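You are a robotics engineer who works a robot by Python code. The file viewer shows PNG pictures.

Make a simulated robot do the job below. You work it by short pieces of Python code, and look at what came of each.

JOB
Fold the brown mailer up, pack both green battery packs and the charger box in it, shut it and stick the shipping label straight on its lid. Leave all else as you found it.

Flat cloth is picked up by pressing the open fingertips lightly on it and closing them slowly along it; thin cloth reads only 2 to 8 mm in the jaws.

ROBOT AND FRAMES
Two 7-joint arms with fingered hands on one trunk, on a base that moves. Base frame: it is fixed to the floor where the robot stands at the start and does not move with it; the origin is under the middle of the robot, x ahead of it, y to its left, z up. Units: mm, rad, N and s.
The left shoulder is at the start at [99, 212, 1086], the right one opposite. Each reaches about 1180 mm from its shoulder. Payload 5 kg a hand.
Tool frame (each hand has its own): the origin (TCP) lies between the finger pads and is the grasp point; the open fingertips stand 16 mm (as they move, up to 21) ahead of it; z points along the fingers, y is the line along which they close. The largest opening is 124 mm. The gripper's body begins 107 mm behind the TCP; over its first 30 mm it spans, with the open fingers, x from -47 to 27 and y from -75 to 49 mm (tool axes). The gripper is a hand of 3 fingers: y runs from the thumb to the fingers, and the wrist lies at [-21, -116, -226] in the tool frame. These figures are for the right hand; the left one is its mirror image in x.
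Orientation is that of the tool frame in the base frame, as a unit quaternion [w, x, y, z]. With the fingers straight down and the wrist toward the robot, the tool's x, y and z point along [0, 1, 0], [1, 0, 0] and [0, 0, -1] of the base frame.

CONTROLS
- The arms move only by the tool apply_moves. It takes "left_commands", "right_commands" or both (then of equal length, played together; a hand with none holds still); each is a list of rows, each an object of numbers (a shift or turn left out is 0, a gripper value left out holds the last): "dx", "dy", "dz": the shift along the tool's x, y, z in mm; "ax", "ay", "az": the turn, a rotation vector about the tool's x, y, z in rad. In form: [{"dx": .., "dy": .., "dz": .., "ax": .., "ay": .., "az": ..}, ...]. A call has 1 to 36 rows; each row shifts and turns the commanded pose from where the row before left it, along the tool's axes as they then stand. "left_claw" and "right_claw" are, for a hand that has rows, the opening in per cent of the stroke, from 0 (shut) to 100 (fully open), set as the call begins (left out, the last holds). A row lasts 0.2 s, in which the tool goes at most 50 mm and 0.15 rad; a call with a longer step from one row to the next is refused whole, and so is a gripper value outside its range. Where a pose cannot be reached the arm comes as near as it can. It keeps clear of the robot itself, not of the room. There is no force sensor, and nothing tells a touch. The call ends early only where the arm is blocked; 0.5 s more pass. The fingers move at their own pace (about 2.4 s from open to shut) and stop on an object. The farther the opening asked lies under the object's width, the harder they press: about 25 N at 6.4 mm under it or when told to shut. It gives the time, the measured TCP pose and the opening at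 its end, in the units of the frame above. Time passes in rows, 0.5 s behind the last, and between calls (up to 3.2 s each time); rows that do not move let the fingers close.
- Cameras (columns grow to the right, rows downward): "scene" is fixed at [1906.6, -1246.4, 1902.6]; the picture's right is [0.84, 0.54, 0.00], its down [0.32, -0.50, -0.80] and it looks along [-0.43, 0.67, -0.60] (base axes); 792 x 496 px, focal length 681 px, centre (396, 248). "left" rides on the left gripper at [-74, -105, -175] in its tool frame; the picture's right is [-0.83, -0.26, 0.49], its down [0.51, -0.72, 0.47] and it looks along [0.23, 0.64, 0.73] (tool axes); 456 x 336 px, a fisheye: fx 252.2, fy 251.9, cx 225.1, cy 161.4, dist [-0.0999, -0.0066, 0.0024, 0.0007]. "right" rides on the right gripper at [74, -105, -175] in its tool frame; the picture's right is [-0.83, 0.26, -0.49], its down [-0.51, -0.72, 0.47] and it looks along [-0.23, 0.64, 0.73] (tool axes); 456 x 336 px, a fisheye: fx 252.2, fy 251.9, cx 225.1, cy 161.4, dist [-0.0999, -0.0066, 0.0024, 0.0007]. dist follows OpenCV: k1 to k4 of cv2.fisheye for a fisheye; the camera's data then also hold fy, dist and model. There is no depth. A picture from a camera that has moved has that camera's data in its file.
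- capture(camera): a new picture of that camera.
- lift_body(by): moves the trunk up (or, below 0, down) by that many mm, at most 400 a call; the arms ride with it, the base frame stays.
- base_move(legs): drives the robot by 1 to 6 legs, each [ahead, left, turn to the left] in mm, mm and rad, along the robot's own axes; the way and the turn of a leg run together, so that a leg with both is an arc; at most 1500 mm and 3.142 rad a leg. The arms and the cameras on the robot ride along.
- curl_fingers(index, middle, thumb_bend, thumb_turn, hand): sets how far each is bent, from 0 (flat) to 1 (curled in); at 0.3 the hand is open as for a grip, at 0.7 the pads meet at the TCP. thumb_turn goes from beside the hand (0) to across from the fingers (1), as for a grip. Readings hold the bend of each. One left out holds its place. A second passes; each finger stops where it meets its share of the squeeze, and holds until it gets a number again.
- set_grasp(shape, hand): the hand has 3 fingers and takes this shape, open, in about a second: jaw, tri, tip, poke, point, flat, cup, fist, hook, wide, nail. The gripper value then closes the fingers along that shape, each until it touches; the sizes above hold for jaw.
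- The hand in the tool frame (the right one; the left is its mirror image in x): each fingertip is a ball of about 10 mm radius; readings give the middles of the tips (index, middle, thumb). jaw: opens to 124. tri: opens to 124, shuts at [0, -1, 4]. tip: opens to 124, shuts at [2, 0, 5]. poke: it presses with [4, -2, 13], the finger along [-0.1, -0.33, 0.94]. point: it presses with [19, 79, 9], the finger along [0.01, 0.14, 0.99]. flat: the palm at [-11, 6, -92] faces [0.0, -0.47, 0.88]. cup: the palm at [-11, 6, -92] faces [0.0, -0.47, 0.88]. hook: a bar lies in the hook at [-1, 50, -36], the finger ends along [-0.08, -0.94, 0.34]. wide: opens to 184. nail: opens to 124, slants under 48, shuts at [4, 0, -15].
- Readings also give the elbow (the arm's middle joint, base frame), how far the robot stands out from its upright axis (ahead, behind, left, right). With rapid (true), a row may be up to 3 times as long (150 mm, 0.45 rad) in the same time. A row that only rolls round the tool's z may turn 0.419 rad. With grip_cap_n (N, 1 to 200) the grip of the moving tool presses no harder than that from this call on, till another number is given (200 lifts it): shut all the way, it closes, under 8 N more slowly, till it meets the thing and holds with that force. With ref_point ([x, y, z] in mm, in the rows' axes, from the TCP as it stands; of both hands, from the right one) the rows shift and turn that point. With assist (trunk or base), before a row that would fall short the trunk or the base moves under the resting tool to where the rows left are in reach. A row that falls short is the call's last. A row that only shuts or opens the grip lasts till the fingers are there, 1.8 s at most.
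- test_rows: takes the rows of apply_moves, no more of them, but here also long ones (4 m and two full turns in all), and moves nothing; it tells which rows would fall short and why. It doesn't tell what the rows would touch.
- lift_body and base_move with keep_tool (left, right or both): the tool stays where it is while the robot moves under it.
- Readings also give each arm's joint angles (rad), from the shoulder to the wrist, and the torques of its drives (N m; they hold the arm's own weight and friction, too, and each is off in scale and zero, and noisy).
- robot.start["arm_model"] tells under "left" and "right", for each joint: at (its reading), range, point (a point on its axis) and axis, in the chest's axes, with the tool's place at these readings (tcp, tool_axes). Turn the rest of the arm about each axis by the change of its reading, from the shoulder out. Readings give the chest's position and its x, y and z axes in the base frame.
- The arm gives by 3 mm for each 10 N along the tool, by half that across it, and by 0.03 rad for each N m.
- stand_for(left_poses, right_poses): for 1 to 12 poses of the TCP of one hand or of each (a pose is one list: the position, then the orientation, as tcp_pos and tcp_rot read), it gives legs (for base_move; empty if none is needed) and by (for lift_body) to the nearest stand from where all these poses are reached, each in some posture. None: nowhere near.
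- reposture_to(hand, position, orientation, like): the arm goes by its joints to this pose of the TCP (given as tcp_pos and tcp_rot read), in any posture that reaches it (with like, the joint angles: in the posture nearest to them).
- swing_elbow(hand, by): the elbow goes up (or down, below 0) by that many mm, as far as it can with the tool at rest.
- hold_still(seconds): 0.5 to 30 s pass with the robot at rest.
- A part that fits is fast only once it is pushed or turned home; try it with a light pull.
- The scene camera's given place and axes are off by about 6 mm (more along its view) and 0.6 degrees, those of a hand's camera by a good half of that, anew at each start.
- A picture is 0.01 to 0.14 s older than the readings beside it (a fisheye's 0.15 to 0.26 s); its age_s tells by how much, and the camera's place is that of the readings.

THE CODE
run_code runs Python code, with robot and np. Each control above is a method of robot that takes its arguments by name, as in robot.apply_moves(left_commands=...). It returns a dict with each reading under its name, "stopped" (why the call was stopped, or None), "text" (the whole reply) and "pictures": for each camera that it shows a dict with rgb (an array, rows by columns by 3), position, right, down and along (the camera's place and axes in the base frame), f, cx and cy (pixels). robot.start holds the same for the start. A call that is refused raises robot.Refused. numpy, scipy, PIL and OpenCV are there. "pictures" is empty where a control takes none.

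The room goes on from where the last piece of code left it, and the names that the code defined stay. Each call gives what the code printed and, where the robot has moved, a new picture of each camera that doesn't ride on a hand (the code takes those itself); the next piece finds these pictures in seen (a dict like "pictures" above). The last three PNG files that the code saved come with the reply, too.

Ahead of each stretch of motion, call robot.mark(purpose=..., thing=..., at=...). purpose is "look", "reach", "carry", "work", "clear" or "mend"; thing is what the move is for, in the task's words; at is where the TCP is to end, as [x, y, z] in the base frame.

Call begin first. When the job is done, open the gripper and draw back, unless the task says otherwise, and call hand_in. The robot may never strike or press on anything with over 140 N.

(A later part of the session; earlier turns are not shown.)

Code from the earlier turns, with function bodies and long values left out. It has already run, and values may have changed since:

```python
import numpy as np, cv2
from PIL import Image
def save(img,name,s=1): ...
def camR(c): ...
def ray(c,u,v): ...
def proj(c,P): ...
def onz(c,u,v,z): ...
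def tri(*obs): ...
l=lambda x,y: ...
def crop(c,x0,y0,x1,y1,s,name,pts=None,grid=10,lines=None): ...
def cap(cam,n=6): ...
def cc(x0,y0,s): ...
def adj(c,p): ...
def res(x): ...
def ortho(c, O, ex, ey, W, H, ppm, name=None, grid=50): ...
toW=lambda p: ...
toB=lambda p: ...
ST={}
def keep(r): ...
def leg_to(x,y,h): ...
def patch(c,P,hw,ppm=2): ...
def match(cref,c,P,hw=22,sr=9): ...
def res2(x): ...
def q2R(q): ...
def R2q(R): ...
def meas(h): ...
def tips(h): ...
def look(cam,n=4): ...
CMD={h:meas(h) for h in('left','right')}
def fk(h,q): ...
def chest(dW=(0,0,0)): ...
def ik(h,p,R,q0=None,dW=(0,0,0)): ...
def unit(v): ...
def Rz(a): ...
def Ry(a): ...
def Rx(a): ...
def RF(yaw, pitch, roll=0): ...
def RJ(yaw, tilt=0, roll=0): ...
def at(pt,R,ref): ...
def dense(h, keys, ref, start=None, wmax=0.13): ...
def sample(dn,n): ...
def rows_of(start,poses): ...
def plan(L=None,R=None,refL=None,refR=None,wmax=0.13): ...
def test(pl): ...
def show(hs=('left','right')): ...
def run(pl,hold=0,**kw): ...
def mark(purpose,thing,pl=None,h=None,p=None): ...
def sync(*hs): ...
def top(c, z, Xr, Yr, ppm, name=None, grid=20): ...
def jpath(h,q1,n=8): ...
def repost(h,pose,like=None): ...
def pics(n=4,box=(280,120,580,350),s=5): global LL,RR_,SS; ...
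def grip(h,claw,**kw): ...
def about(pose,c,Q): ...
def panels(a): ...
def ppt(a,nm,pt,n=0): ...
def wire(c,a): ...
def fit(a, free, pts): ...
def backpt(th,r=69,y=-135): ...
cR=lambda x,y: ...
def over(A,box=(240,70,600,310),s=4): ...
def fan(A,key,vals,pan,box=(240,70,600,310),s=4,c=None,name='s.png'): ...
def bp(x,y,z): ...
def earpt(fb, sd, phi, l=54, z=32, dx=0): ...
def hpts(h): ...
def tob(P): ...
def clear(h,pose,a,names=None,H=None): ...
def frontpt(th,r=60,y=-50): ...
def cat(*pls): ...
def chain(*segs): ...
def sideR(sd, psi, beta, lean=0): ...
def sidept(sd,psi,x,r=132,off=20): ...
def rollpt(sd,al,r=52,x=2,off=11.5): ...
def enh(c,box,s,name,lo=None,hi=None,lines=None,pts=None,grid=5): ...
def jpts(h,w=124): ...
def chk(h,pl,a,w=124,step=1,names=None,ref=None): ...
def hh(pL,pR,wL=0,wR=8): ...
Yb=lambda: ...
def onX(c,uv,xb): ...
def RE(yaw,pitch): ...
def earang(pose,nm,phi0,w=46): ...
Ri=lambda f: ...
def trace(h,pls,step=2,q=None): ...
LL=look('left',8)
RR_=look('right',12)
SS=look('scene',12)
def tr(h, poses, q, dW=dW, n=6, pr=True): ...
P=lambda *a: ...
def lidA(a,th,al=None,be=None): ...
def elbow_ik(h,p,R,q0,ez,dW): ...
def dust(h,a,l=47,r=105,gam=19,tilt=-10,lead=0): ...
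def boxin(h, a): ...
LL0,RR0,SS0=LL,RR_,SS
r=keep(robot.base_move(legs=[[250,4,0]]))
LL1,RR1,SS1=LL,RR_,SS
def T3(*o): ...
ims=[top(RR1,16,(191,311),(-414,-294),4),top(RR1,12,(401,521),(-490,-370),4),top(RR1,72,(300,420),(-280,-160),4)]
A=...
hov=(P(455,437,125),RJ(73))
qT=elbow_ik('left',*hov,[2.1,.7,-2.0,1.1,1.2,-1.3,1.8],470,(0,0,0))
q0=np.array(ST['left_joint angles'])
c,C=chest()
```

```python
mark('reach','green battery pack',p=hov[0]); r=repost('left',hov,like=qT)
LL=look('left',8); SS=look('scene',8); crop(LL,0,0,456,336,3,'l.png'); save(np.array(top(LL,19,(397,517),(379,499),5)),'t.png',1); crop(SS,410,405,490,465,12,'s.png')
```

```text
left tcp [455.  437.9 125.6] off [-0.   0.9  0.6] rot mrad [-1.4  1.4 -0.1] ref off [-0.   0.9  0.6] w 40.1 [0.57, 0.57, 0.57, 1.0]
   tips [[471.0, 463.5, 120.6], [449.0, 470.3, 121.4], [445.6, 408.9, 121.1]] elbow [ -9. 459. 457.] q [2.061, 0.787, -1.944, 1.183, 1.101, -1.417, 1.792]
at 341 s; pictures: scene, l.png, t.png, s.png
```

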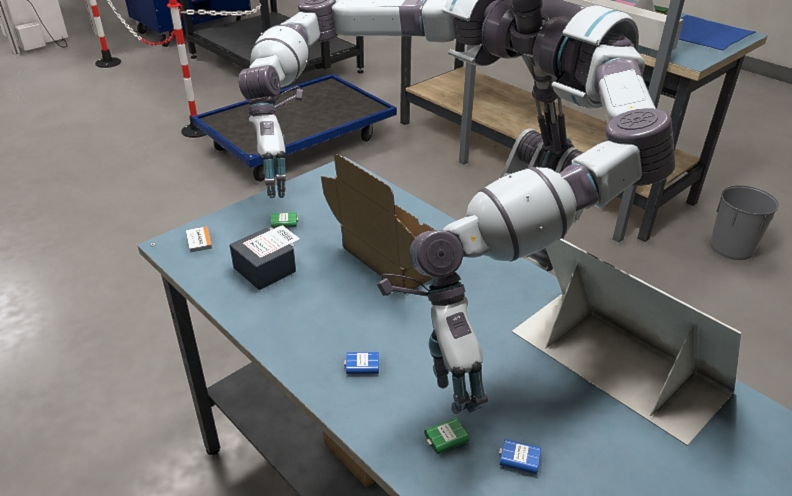

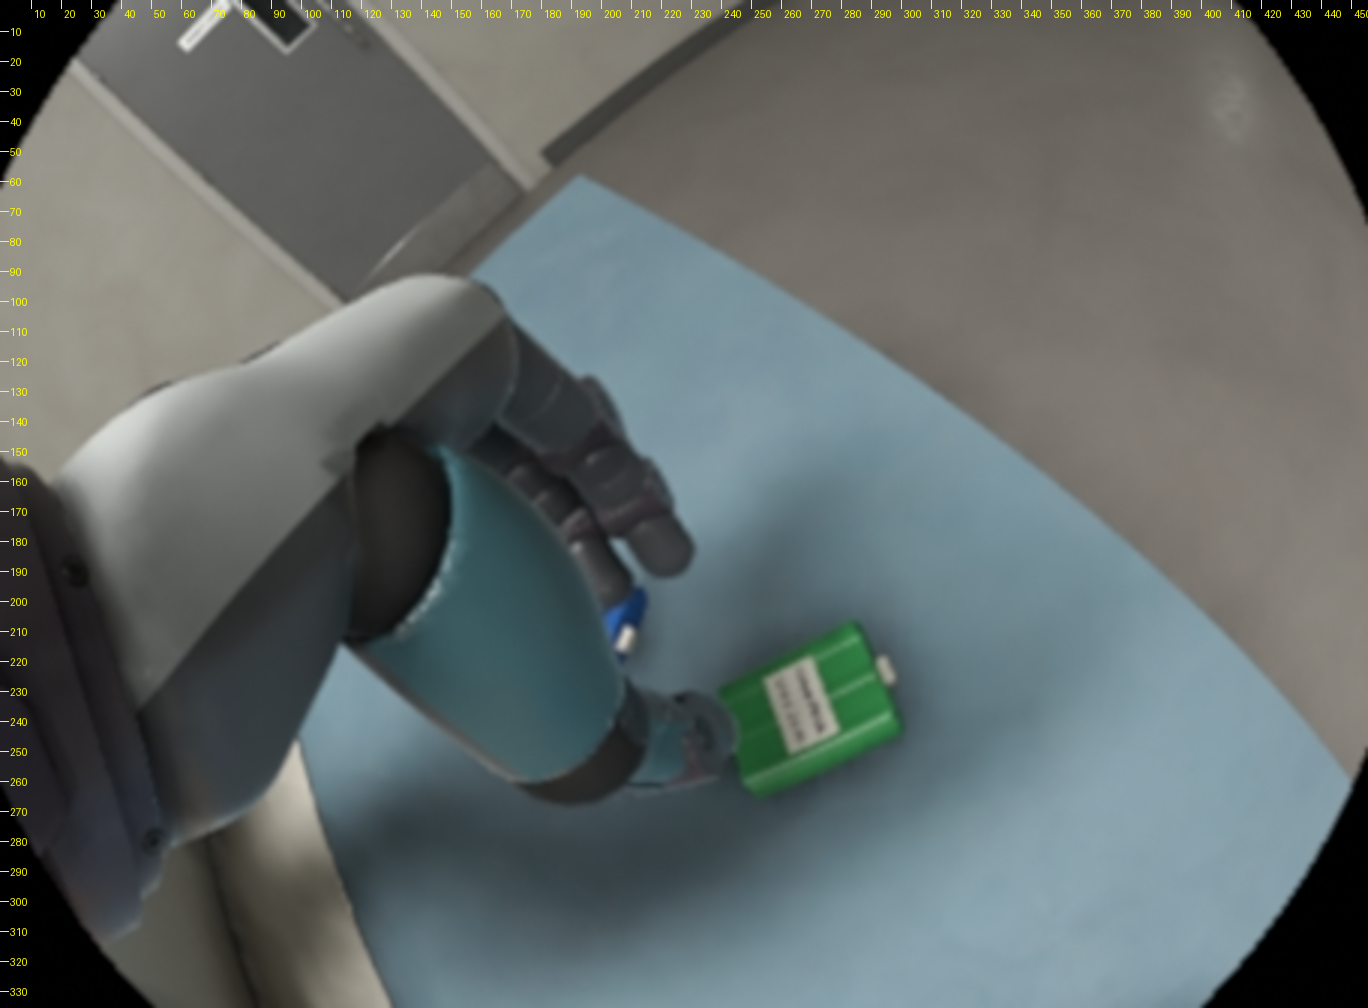

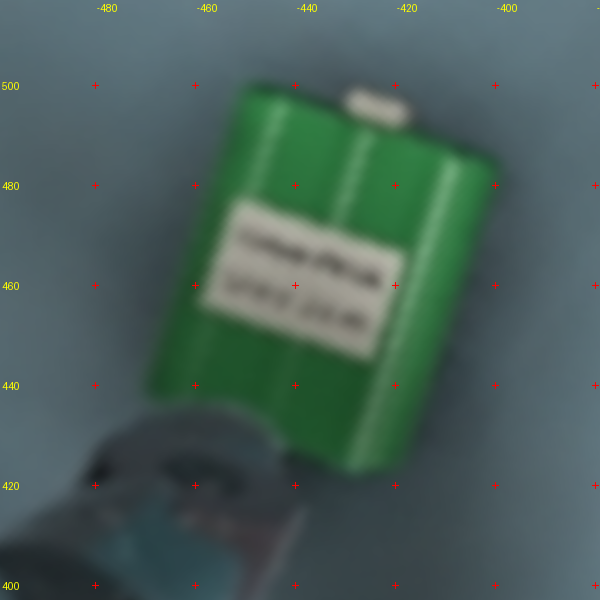

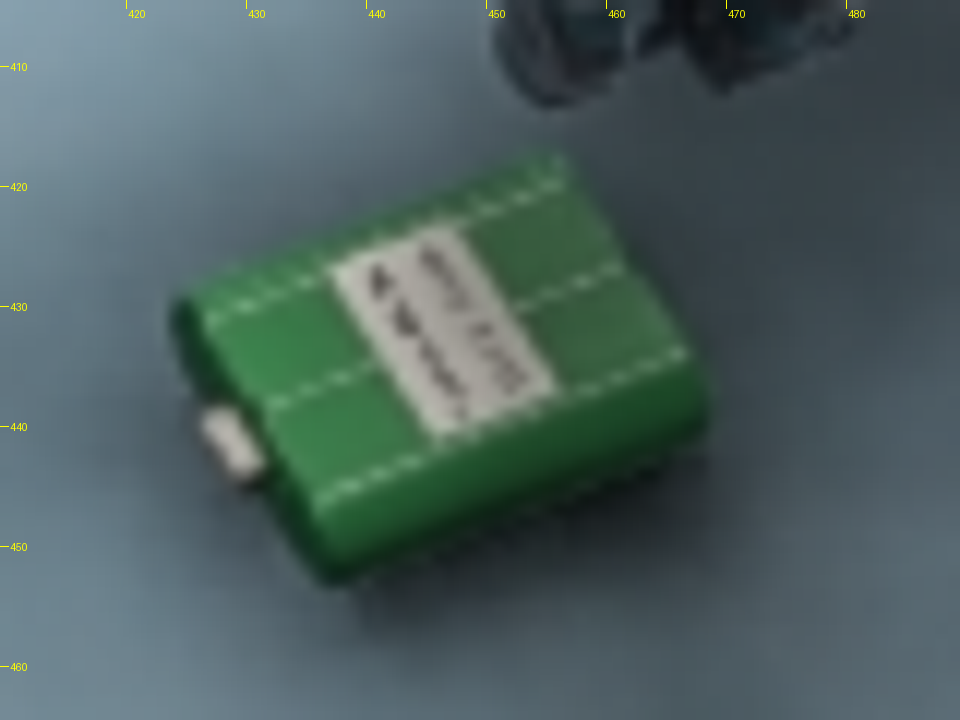

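```python
print(T3((LL,266.5,234.3),(SS,446.5,432.1)))
gL=P(459.5,438.5,17.5); gR=P(254.5,-354.6,17.5); RL_=RJ(72.5); RR2_=RJ(53)
gL=gL-RL_@P(2,0,0); gR=gR-RR2_@P(-2,0,0)
pl=plan(L=[(gL+P(0,0,45),RL_,22),(gL+P(0,0,10),None,18),(gL,None,8)],R=[(gR+P(0,0,45),RR2_,22),(gR+P(0,0,10),None,18),(gR,None,8)])
mark('reach','green battery packs',pl,'right'); run(pl,left_claw=62,right_claw=62)
pics(4,(240,170,540,470),4)
```

```text
(array([460.9, 437.7,  21.9]), [0.9, 0.9])
t 342.5 rows 7
left tcp [461.4 439.6  16.1] off [ 0.   1.7 -1.4] rot mrad [-1.3  4.3 -0.3] ref off [ 0.   1.7 -1.4] w 75.6 [0.45, 0.45, 0.46, 0.99]
   tips [[483.3, 482.3, 10.9], [460.8, 491.0, 11.2], [446.7, 393.3, 12.6]] elbow [  5. 437. 401.] q [1.908, 0.728, -1.941, 1.066, 1.061, -1.292, 1.826]
right tcp [ 253.4 -352.4   16.2] off [ 0.5  1.  -1.3] rot mrad [-3.3 -2.2 -0.6] ref off [ 0.5  1.  -1.3] w 77.4 [0.45, 0.45, 0.45, 0.99]
   tips [[276.3, -309.5, 11.2], [294.8, -322.6, 10.6], [224.2, -391.2, 12.1]] elbow [-163. -684.  346.] q [1.581, 1.103, -1.482, 1.751, 1.599, -0.74, -0.414]
at 343 s; pictures: scene, l.png, s.png
```

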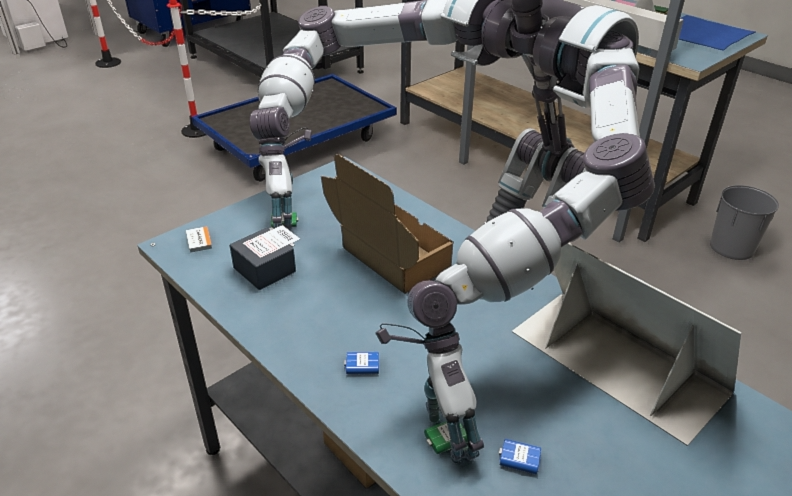

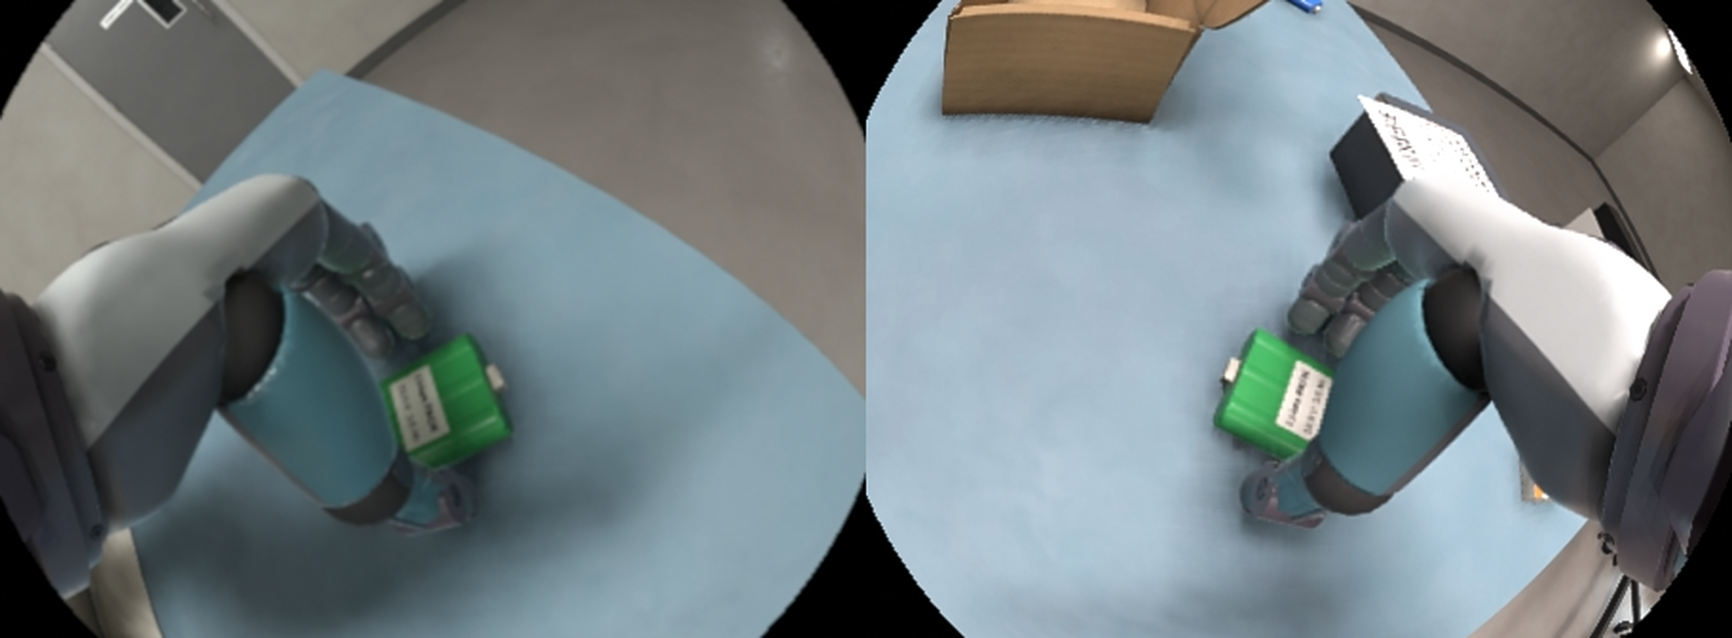

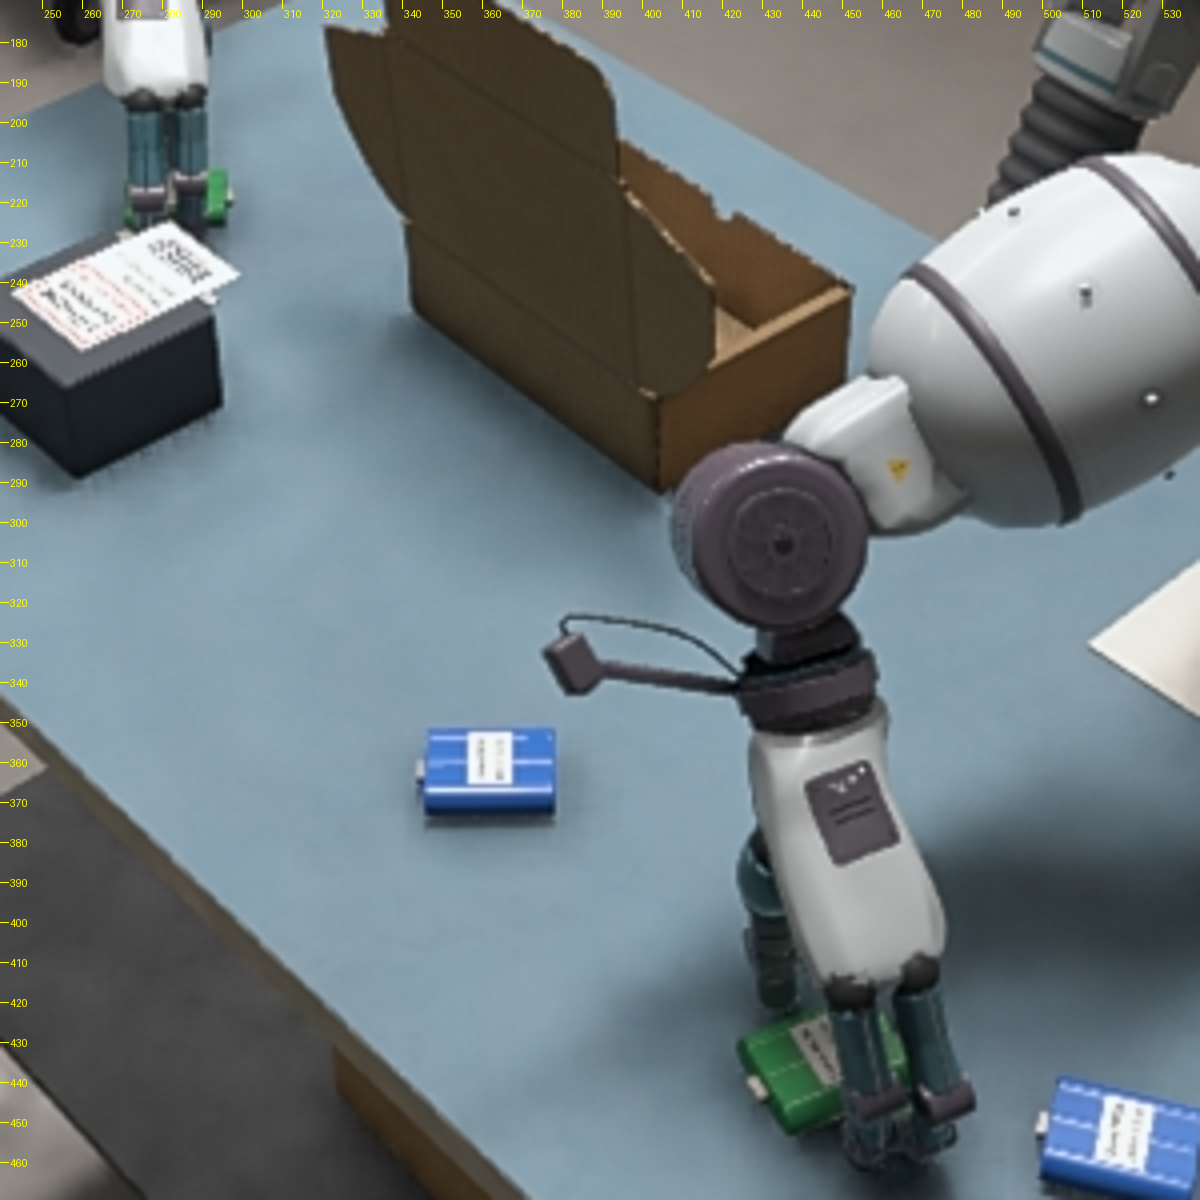

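```python
mark('reach','green battery packs',p=CMD['right'][0])
pl={h:[CMD[h]]*4 for h in('left','right')}; run(pl,left_claw=34,right_claw=34)
tq0={h:np.array(ST[h+'_joint torques']) for h in('left','right')}
pics(4,(240,170,540,470),4)
```

```text
t 344.3 rows 4
left tcp [461.3 439.7  16.6] off [-0.1  1.8 -0.9] rot mrad [ 1.5  4.2 -0.3] ref off [-0.1  1.8 -0.9] w 48.2 [0.55, 0.55, 0.55, 1.0]
   tips [[479.2, 468.9, 11.7], [455.6, 477.3, 11.5], [449.8, 404.6, 12.6]] elbow [  5. 437. 401.] q [1.908, 0.728, -1.943, 1.066, 1.061, -1.292, 1.826]
right tcp [ 253.2 -352.2   16.5] off [ 0.3  1.2 -1. ] rot mrad [-0.6 -2.8 -0.6] ref off [ 0.3  1.2 -1. ] w 48.5 [0.55, 0.55, 0.55, 1.0]
   tips [[266.9, -321.3, 11.4], [286.8, -334.5, 11.7], [230.8, -381.6, 13.2]] elbow [-163. -684.  346.] q [1.58, 1.103, -1.48, 1.751, 1.599, -0.738, -0.412]
at 344 s; pictures: scene, l.png, s.png
```

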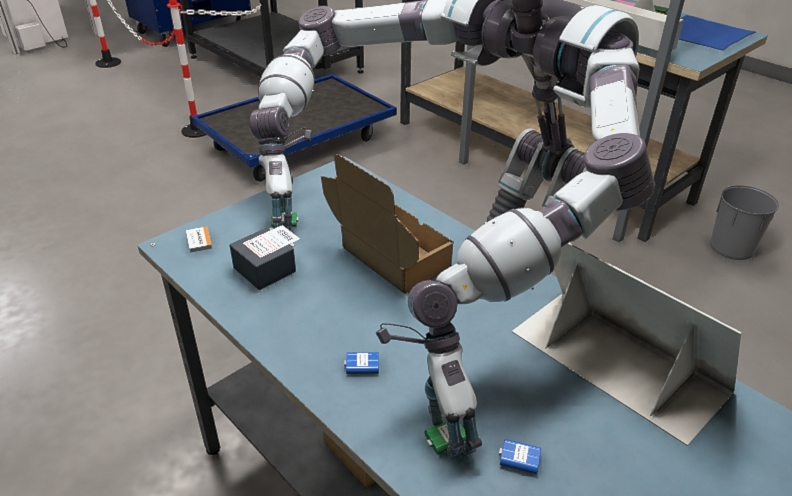

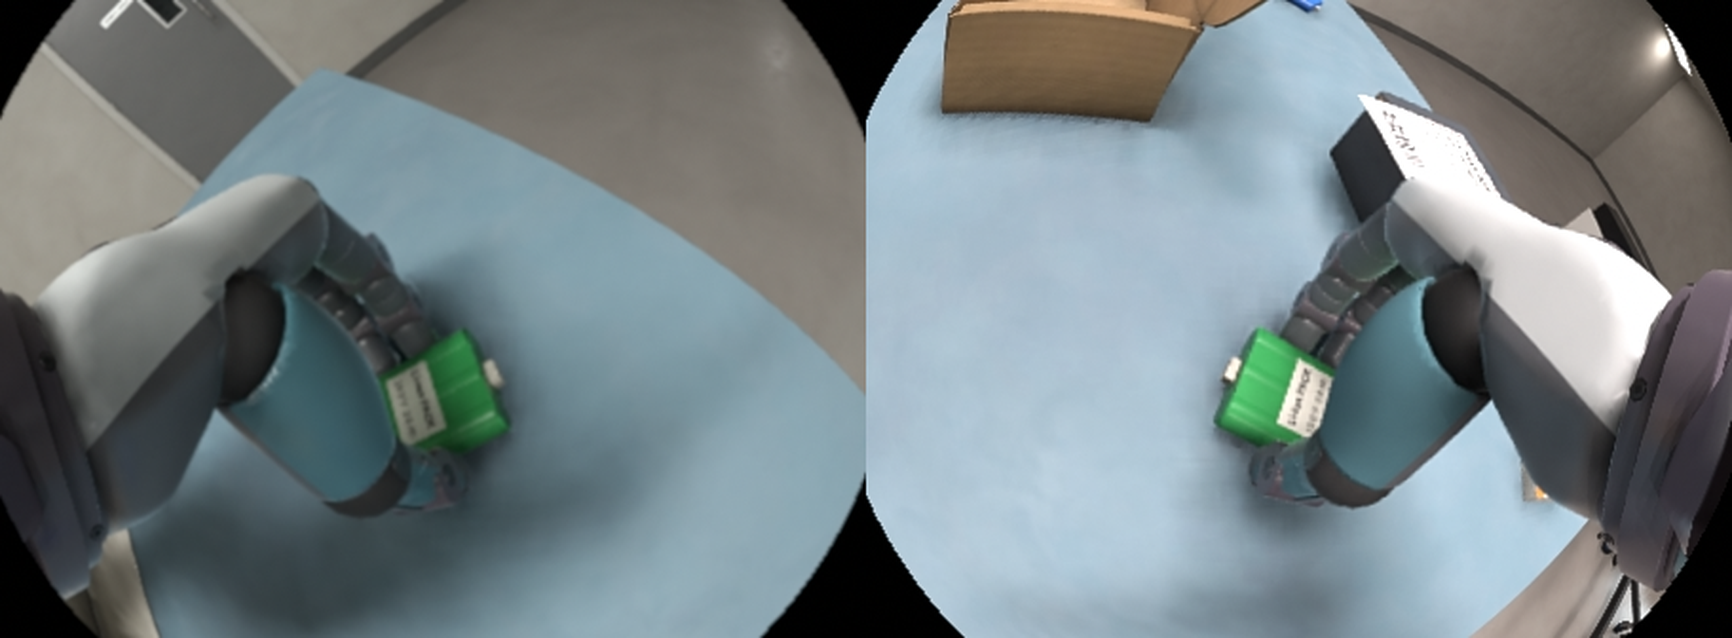

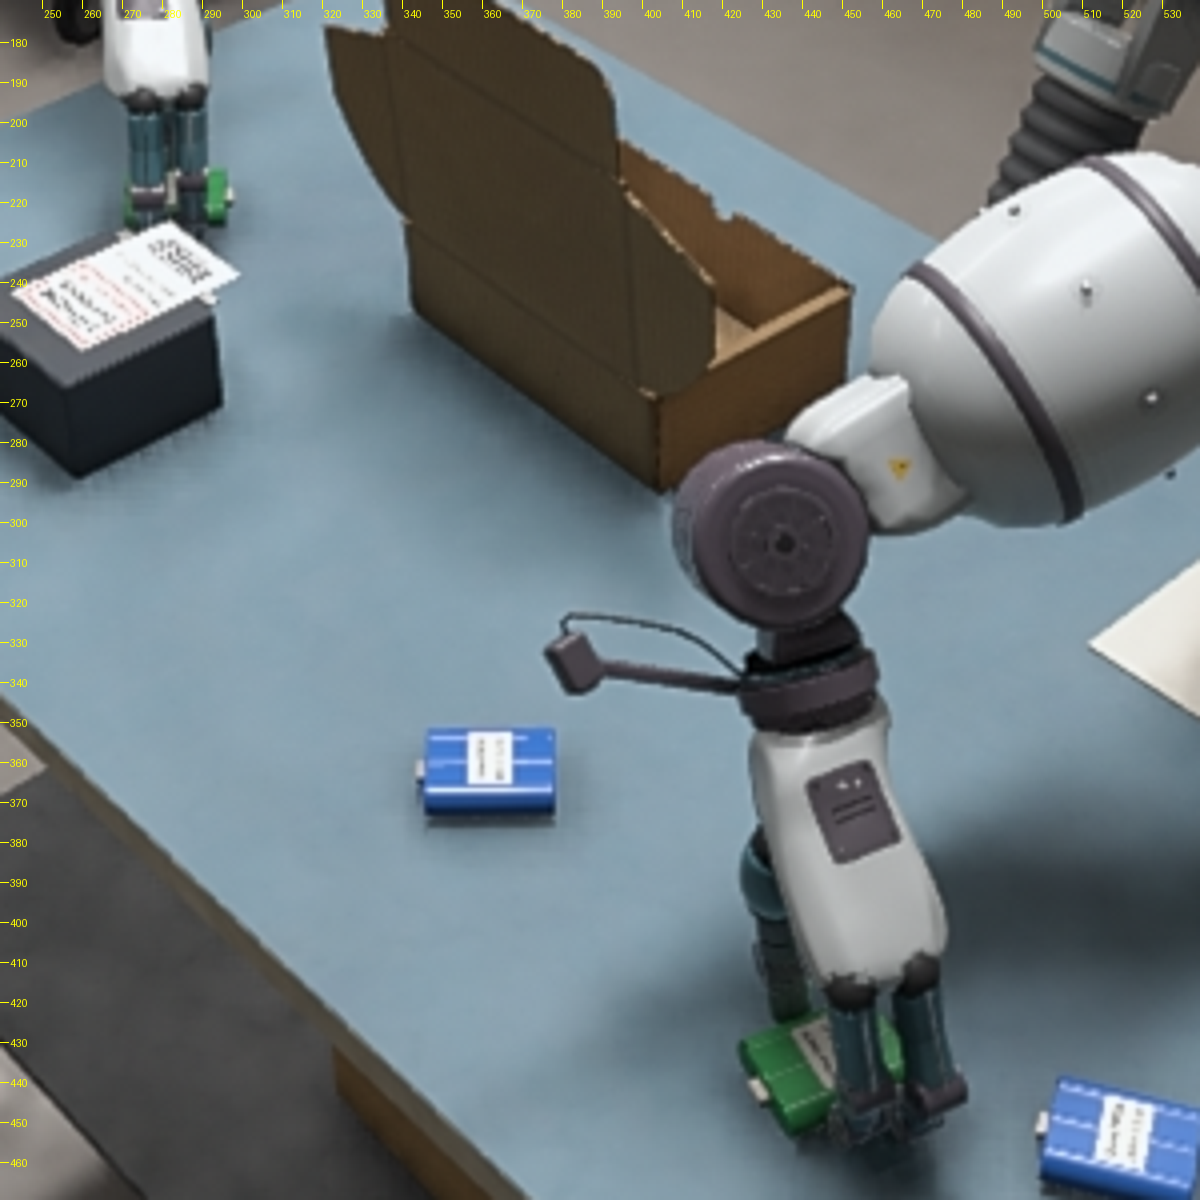

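```python
pl=plan(L=[(gL+P(0,0,12),None,7),(gL+P(-4,-4,45),None,18)],R=[(gR+P(0,0,12),None,7),(gR+P(-6,0,45),None,18)])
mark('carry','green battery packs',p=bp(-3,-43,19)); run(pl)
pics(4,(240,170,540,470),4)
```

```text
t 345.6 rows 4
left tcp [457.6 433.   60.9] off [ 0.2 -0.9 -1.6] rot mrad [ 1.5  4.2 -0.3] ref off [ 0.2 -0.9 -1.6] w 48.0 [0.55, 0.55, 0.55, 1.0]
   tips [[475.5, 462.2, 56.0], [452.7, 469.4, 56.6], [446.1, 397.9, 56.9]] elbow [ -2. 449. 426.] q [1.969, 0.757, -1.934, 1.136, 1.068, -1.353, 1.82]
right tcp [ 246.8 -351.7   61. ] off [-0.1  1.7 -1.5] rot mrad [-3.3 -2.2 -0.6] ref off [-0.1  1.7 -1.5] w 48.0 [0.55, 0.55, 0.55, 1.0]
   tips [[260.5, -320.8, 55.8], [280.4, -333.9, 56.1], [224.5, -381.0, 57.7]] elbow [-173. -694.  360.] q [1.621, 1.133, -1.447, 1.806, 1.6, -0.803, -0.37]
at 346 s; pictures: scene, l.png, s.png
```

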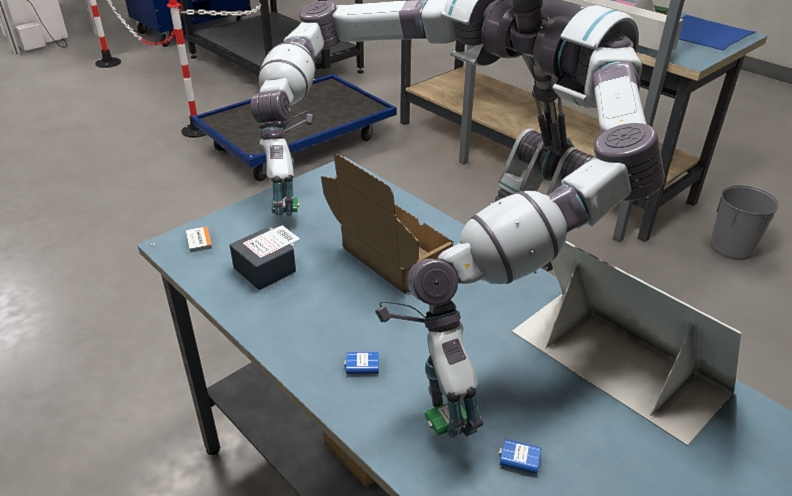

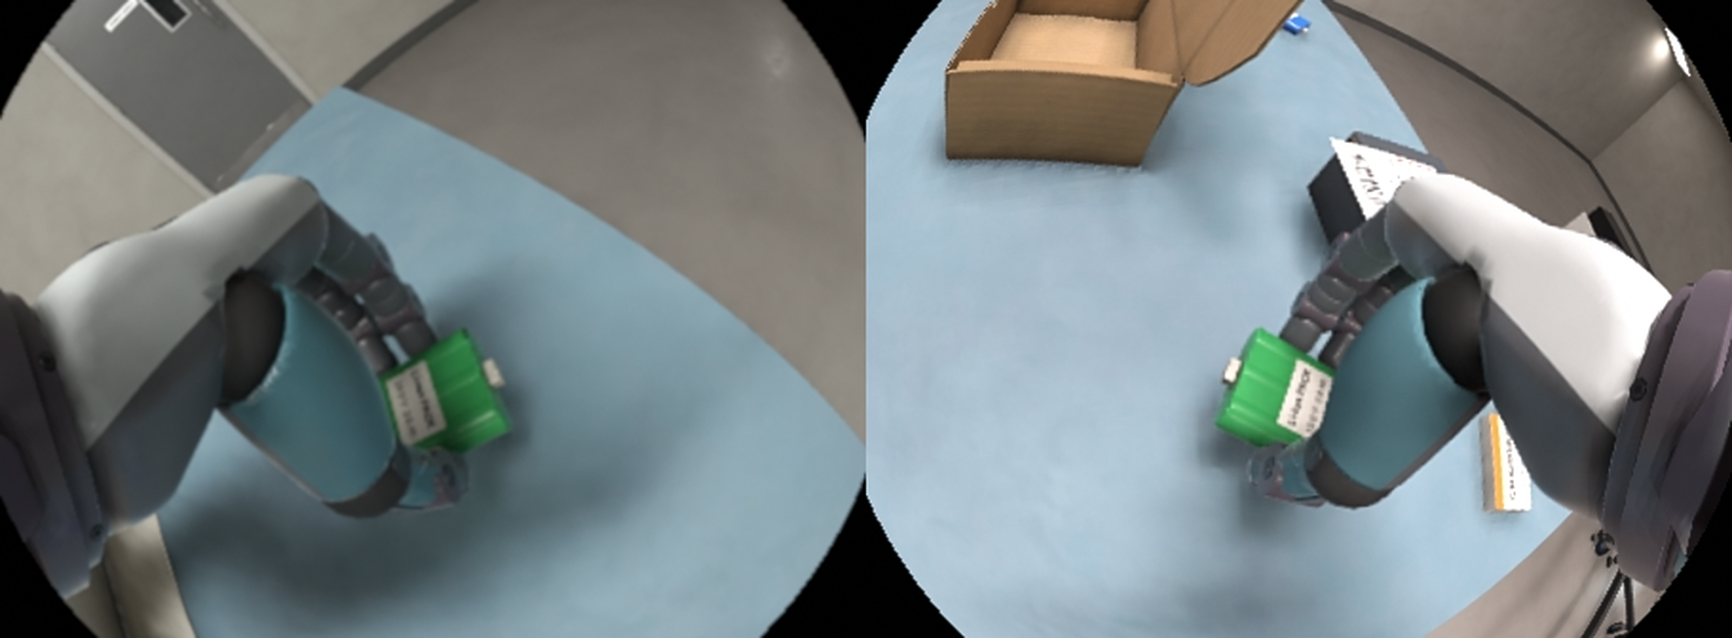

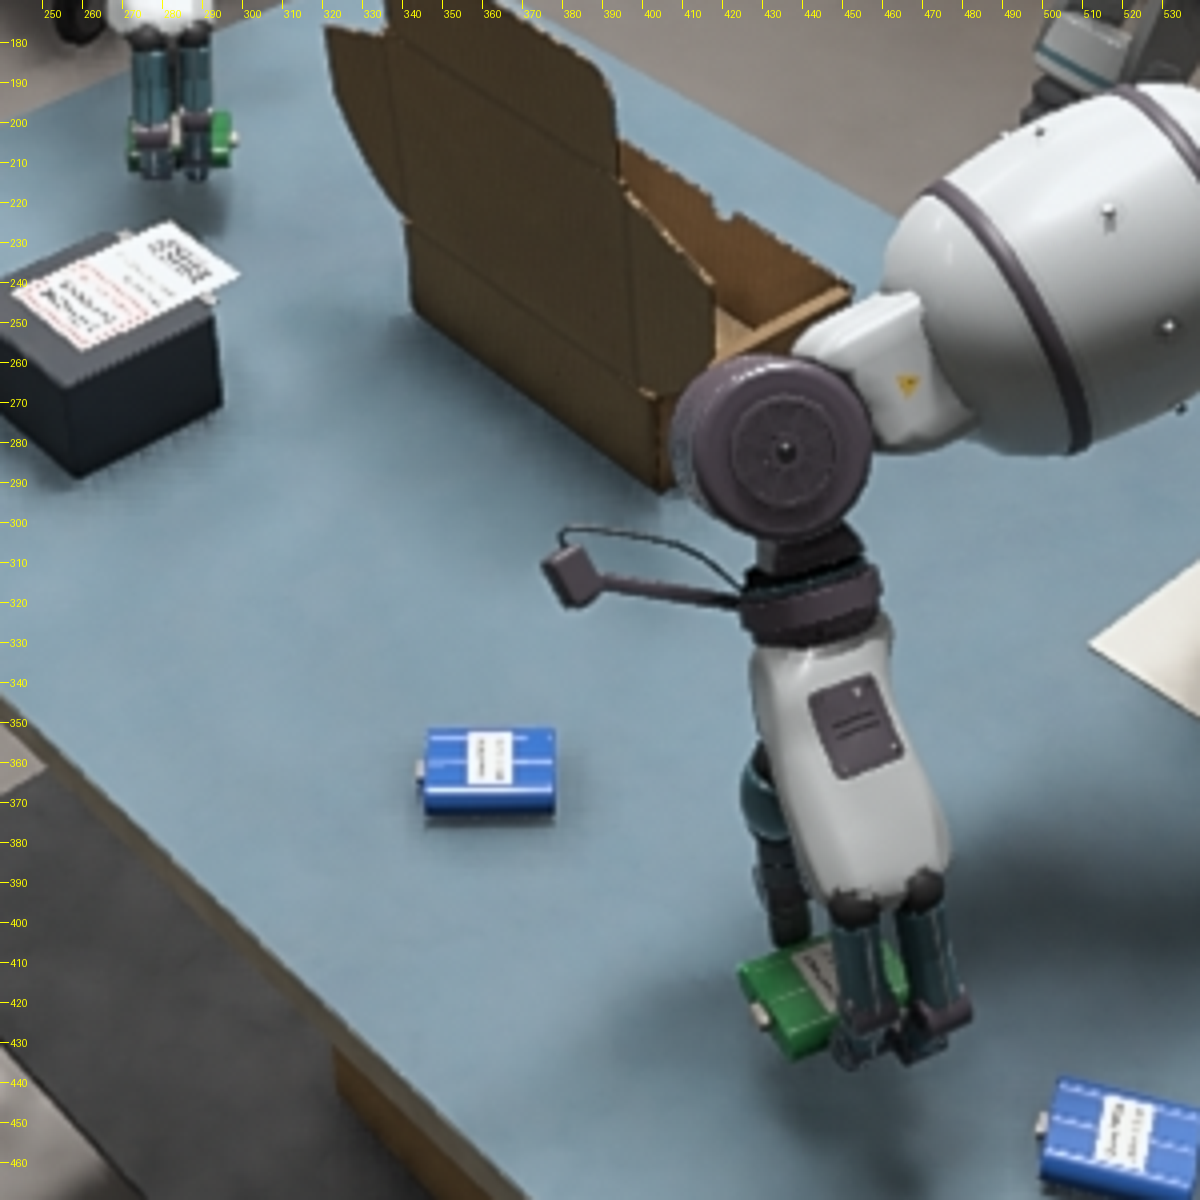

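```python
RB=RJ(A['yaw']-2)
pl=plan(R=[(P(200,-345,105),RJ(42),32),(P(135,-250,128),RJ(16),40),(bp(-3,-75,122),RJ(-2),40),(bp(-1,-43,85),RB,22)],
        L=[(P(425,410,125),RJ(68),35),(P(260,275,165),RJ(40),42),(P(135,215,150),RJ(12),42)])
chk('right',pl,A,50,1); chk('left',pl,A,50,3); print([hh(a,b,50,50)[0] for a,b in zip(pl['left'],pl['right'])]); test(pl); trace('left',pl['left'],3)
```

```text
[  99. -315.   84.] [('DR', 81, 2), ('lid', 146, 2), ('OR', 149, 1)] low 70
[  76. -310.  103.] [('DR', 73, 2), ('lid', 141, 2), ('OR', 147, 1)] low 89
[  53. -298.  114.] [('DR', 63, 2), ('lid', 132, 2), ('OR', 141, 1)] low 99
[  28. -273.  122.] [('DR', 46, 2), ('lid', 114, 2), ('OR', 122, 0)] low 107
[  10. -242.  127.] [('DR', 31, 2), ('lid', 92, 2), ('OR', 98, 0)] low 112
[   3. -209.  128.] [('DR', 21, 2), ('lid', 68, 2), ('OR', 73, 0)] low 113
[   1. -171.  127.] [('DR', 15, 6), ('lid', 39, 2), ('OR', 46, 0)] low 113
[  -0. -133.  126.] [('DR', 17, 6), ('lid', 21, 2), ('OR', 34, 0)] low 112
[ -2. -95. 124.] [('lid', 19, 6), ('DR', 19, 6), ('IR', 32, 4)] low 110
[ -3. -66. 119.] [('lid', 21, 6), ('DR', 30, 6), ('IR', 38, 4)] low 104
[ -3. -51. 104.] [('lid', 19, 2), ('DR', 38, 6), ('IR', 40, 4)] low 90
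[ -1. -43.  85.] [('lid', 16, 2), ('F', 36, 8), ('B', 36, 1)] low 70
[246. 439. 135.] [('DL', 191, 17), ('tuck', 205, 17), ('lid', 224, 17)] low 121
[163. 360. 160.] [('tuck', 132, 18), ('DL', 133, 10), ('lid', 158, 18)] low 145
[ 74. 293. 164.] [('DL', 91, 10), ('tuck', 92, 18), ('lid', 127, 18)] low 150
[-17. 247. 150.] [('DL', 77, 2), ('OL', 127, 8), ('FL', 131, 8)] low 136
[594, 585, 562, 521, 473, 417, 349, 281, 213, 149, 111, 96]
12 rows: every row is in reach
left fingertips at the last pose, as now bent (base frame): [[1417.0, -169.0, 995.0], [1441.0, -170.0, 995.0], [1428.0, -100.0, 996.0]]
right fingertips at the last pose, as now bent (base frame): [[1141.0, -102.0, 930.0], [1118.0, -96.0, 930.0], [1156.0, -34.0, 932.0]]
[285. 473.  92.] [ 2.   0.8 -1.9  1.2  1.1 -1.4  1.8] 0.0 elbow [-13. 464. 441.] wrist [389. 324. 318.]
[219. 413. 146.] [ 2.1  0.9 -1.9  1.6  1.  -1.4  1.8] 0.0 elbow [-64. 514. 472.] wrist [300. 283. 371.]
[134. 335. 164.] [ 2.2  1.1 -1.9  1.9  0.9 -1.5  1.8] 0.0 elbow [-105.  545.  479.] wrist [193. 229. 389.]
[ 44. 276. 162.] [ 2.2  1.2 -1.9  2.2  0.9 -1.4  1.6] 0.0 elbow [-153.  575.  472.] wrist [ 84. 210. 387.]
at 346 s; pictures: scene
```

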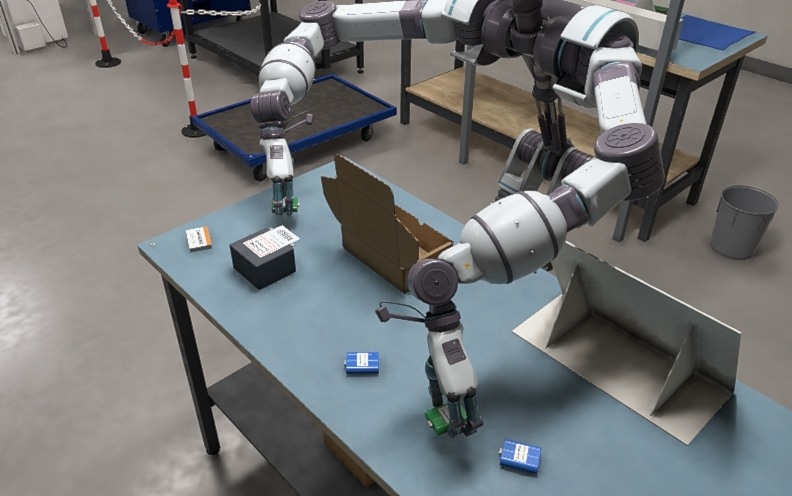

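```python
pl=plan(R=[(P(195,-348,105),RJ(42),32),(P(120,-255,128),RJ(16),40),(bp(-14,-80,122),RJ(-2),40),(bp(-1,-43,85),RB,22)],
        L=[(P(425,410,125),RJ(68),35),(P(260,275,165),RJ(40),42),(P(130,205,150),RJ(8),42)])
mark('carry','green battery packs',p=bp(-1,-43,19)); run(pl)
pics(4); over(A,(280,140,480,310),7)
```

```text
t 348.5 rows 12
left tcp [128.4 203.7 150.6] off [-1.6 -1.3  0.6] rot mrad [ 3.9  0.8 -2.3] ref off [-1.6 -1.3  0.6] w 48.5 [0.55, 0.55, 0.55, 1.0]
   tips [[162.0, 199.5, 145.9], [159.5, 223.0, 146.7], [92.0, 198.8, 148.1]] elbow [-192.  595.  461.] q [2.178, 1.264, -1.974, 2.41, 0.808, -1.265, 1.466]
right tcp [138.4 -75.5  86.1] off [0.2 0.1 1.1] rot mrad [5.8 2.5 4.5] ref off [0.2 0.1 1.1] w 47.7 [0.55, 0.55, 0.56, 1.0]
   tips [[171.8, -70.3, 80.9], [170.4, -94.3, 82.1], [101.5, -71.4, 81.8]] elbow [  -7. -528.  293.] q [1.597, 0.623, -1.499, 2.244, 0.602, -1.677, 1.599]
at 349 s; pictures: scene, s.png, l.png
```

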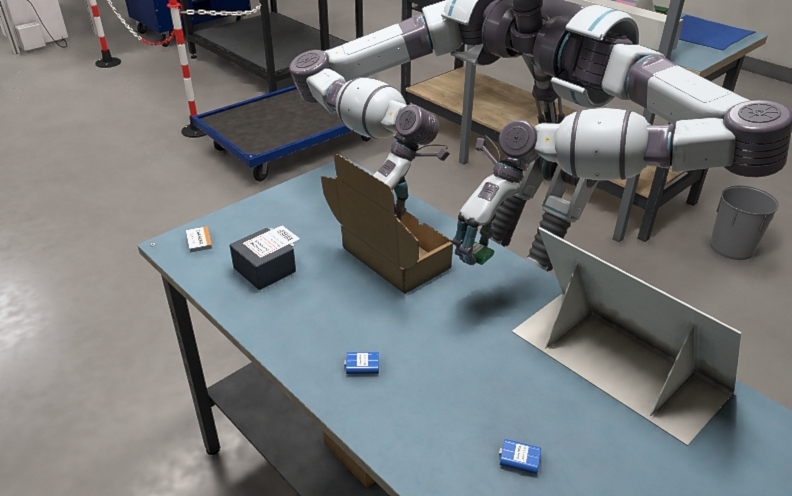

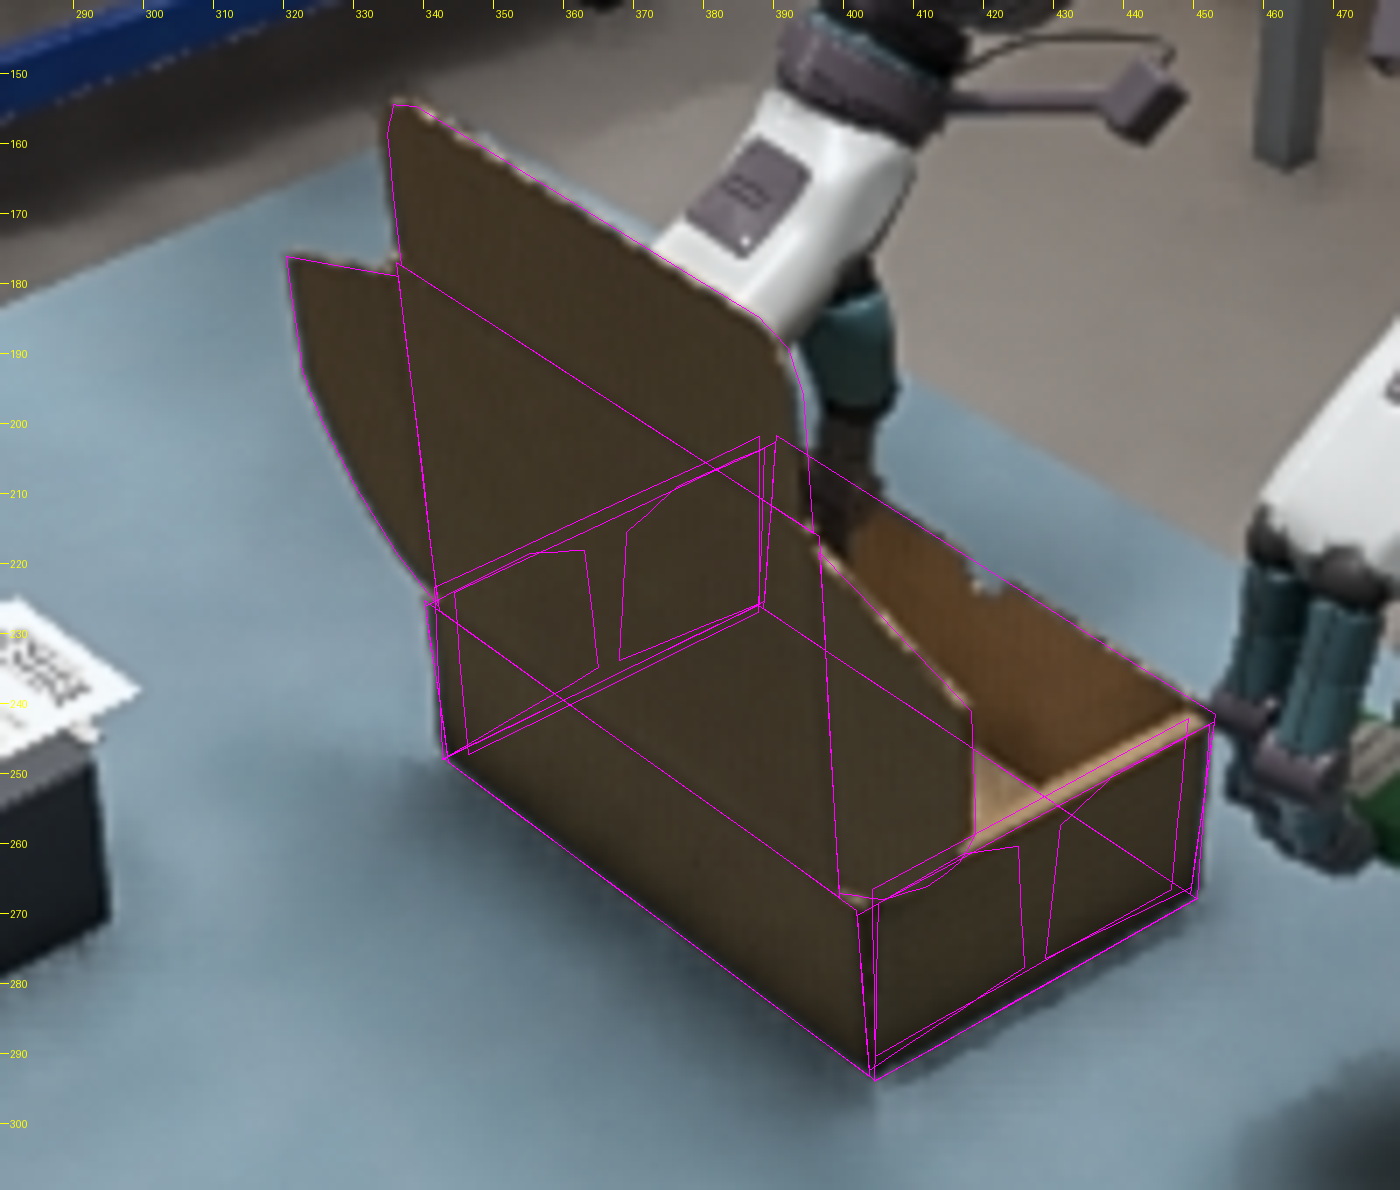

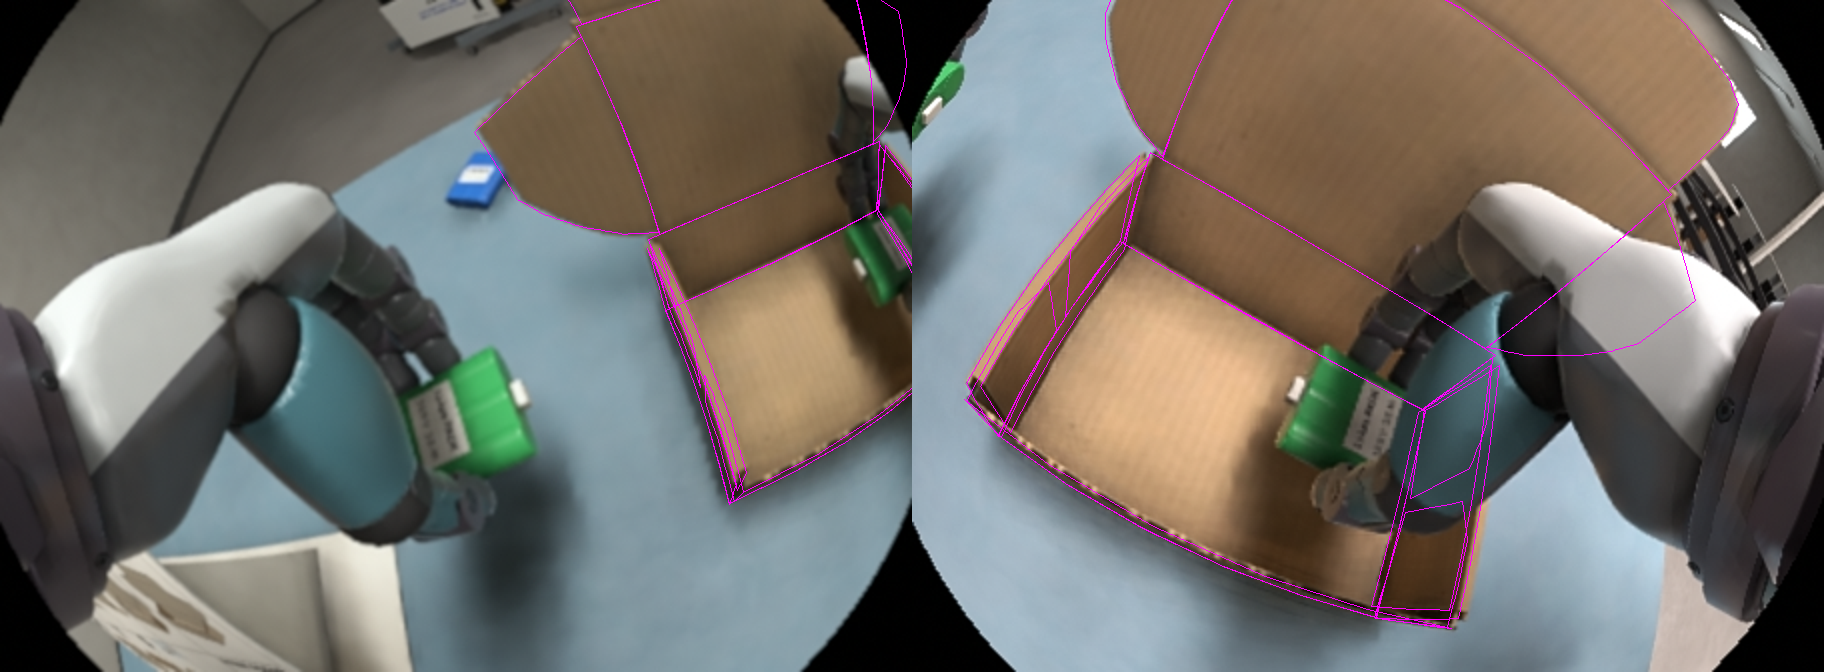

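```python
pl=plan(R=[(bp(-1,-43,32),None,20),(bp(-1,-43,18),None,7)]); chk('right',pl,A,62,1)
mark('carry','green battery pack',pl,'right'); run(pl)
pics(4); over(A,(280,140,480,310),7)
```

```text
[ -1. -43.  66.] [('lid', 12, 2), ('B', 22, 1), ('F', 25, 9)] low 52
[ -1. -43.  48.] [('lid', 11, 2), ('B', 19, 1), ('F', 20, 9)] low 33
[ -1. -43.  31.] [('lid', 9, 2), ('B', 10, 2), ('F', 14, 10)] low 17
[ -1. -43.  25.] [('base', 9, 0), ('B', 9, 2), ('lid', 9, 2)] low 10
[ -1. -43.  18.] [('base', 3, 0), ('B', 8, 2), ('lid', 10, 2)] low 3
t 349.9 rows 5
right tcp [138.1 -76.6  20.6] off [-0.1 -1.1  2.6] rot mrad [5.8 2.5 4.5] ref off [-0.1 -1.1  2.6] w 47.1 [0.55, 0.55, 0.56, 1.0]
   tips [[171.5, -71.4, 15.4], [170.1, -95.1, 15.7], [101.2, -72.5, 16.3]] elbow [ -24. -530.  263.] q [1.518, 0.625, -1.567, 2.19, 0.483, -1.597, 1.613]
at 350 s; pictures: scene, s.png, l.png
```

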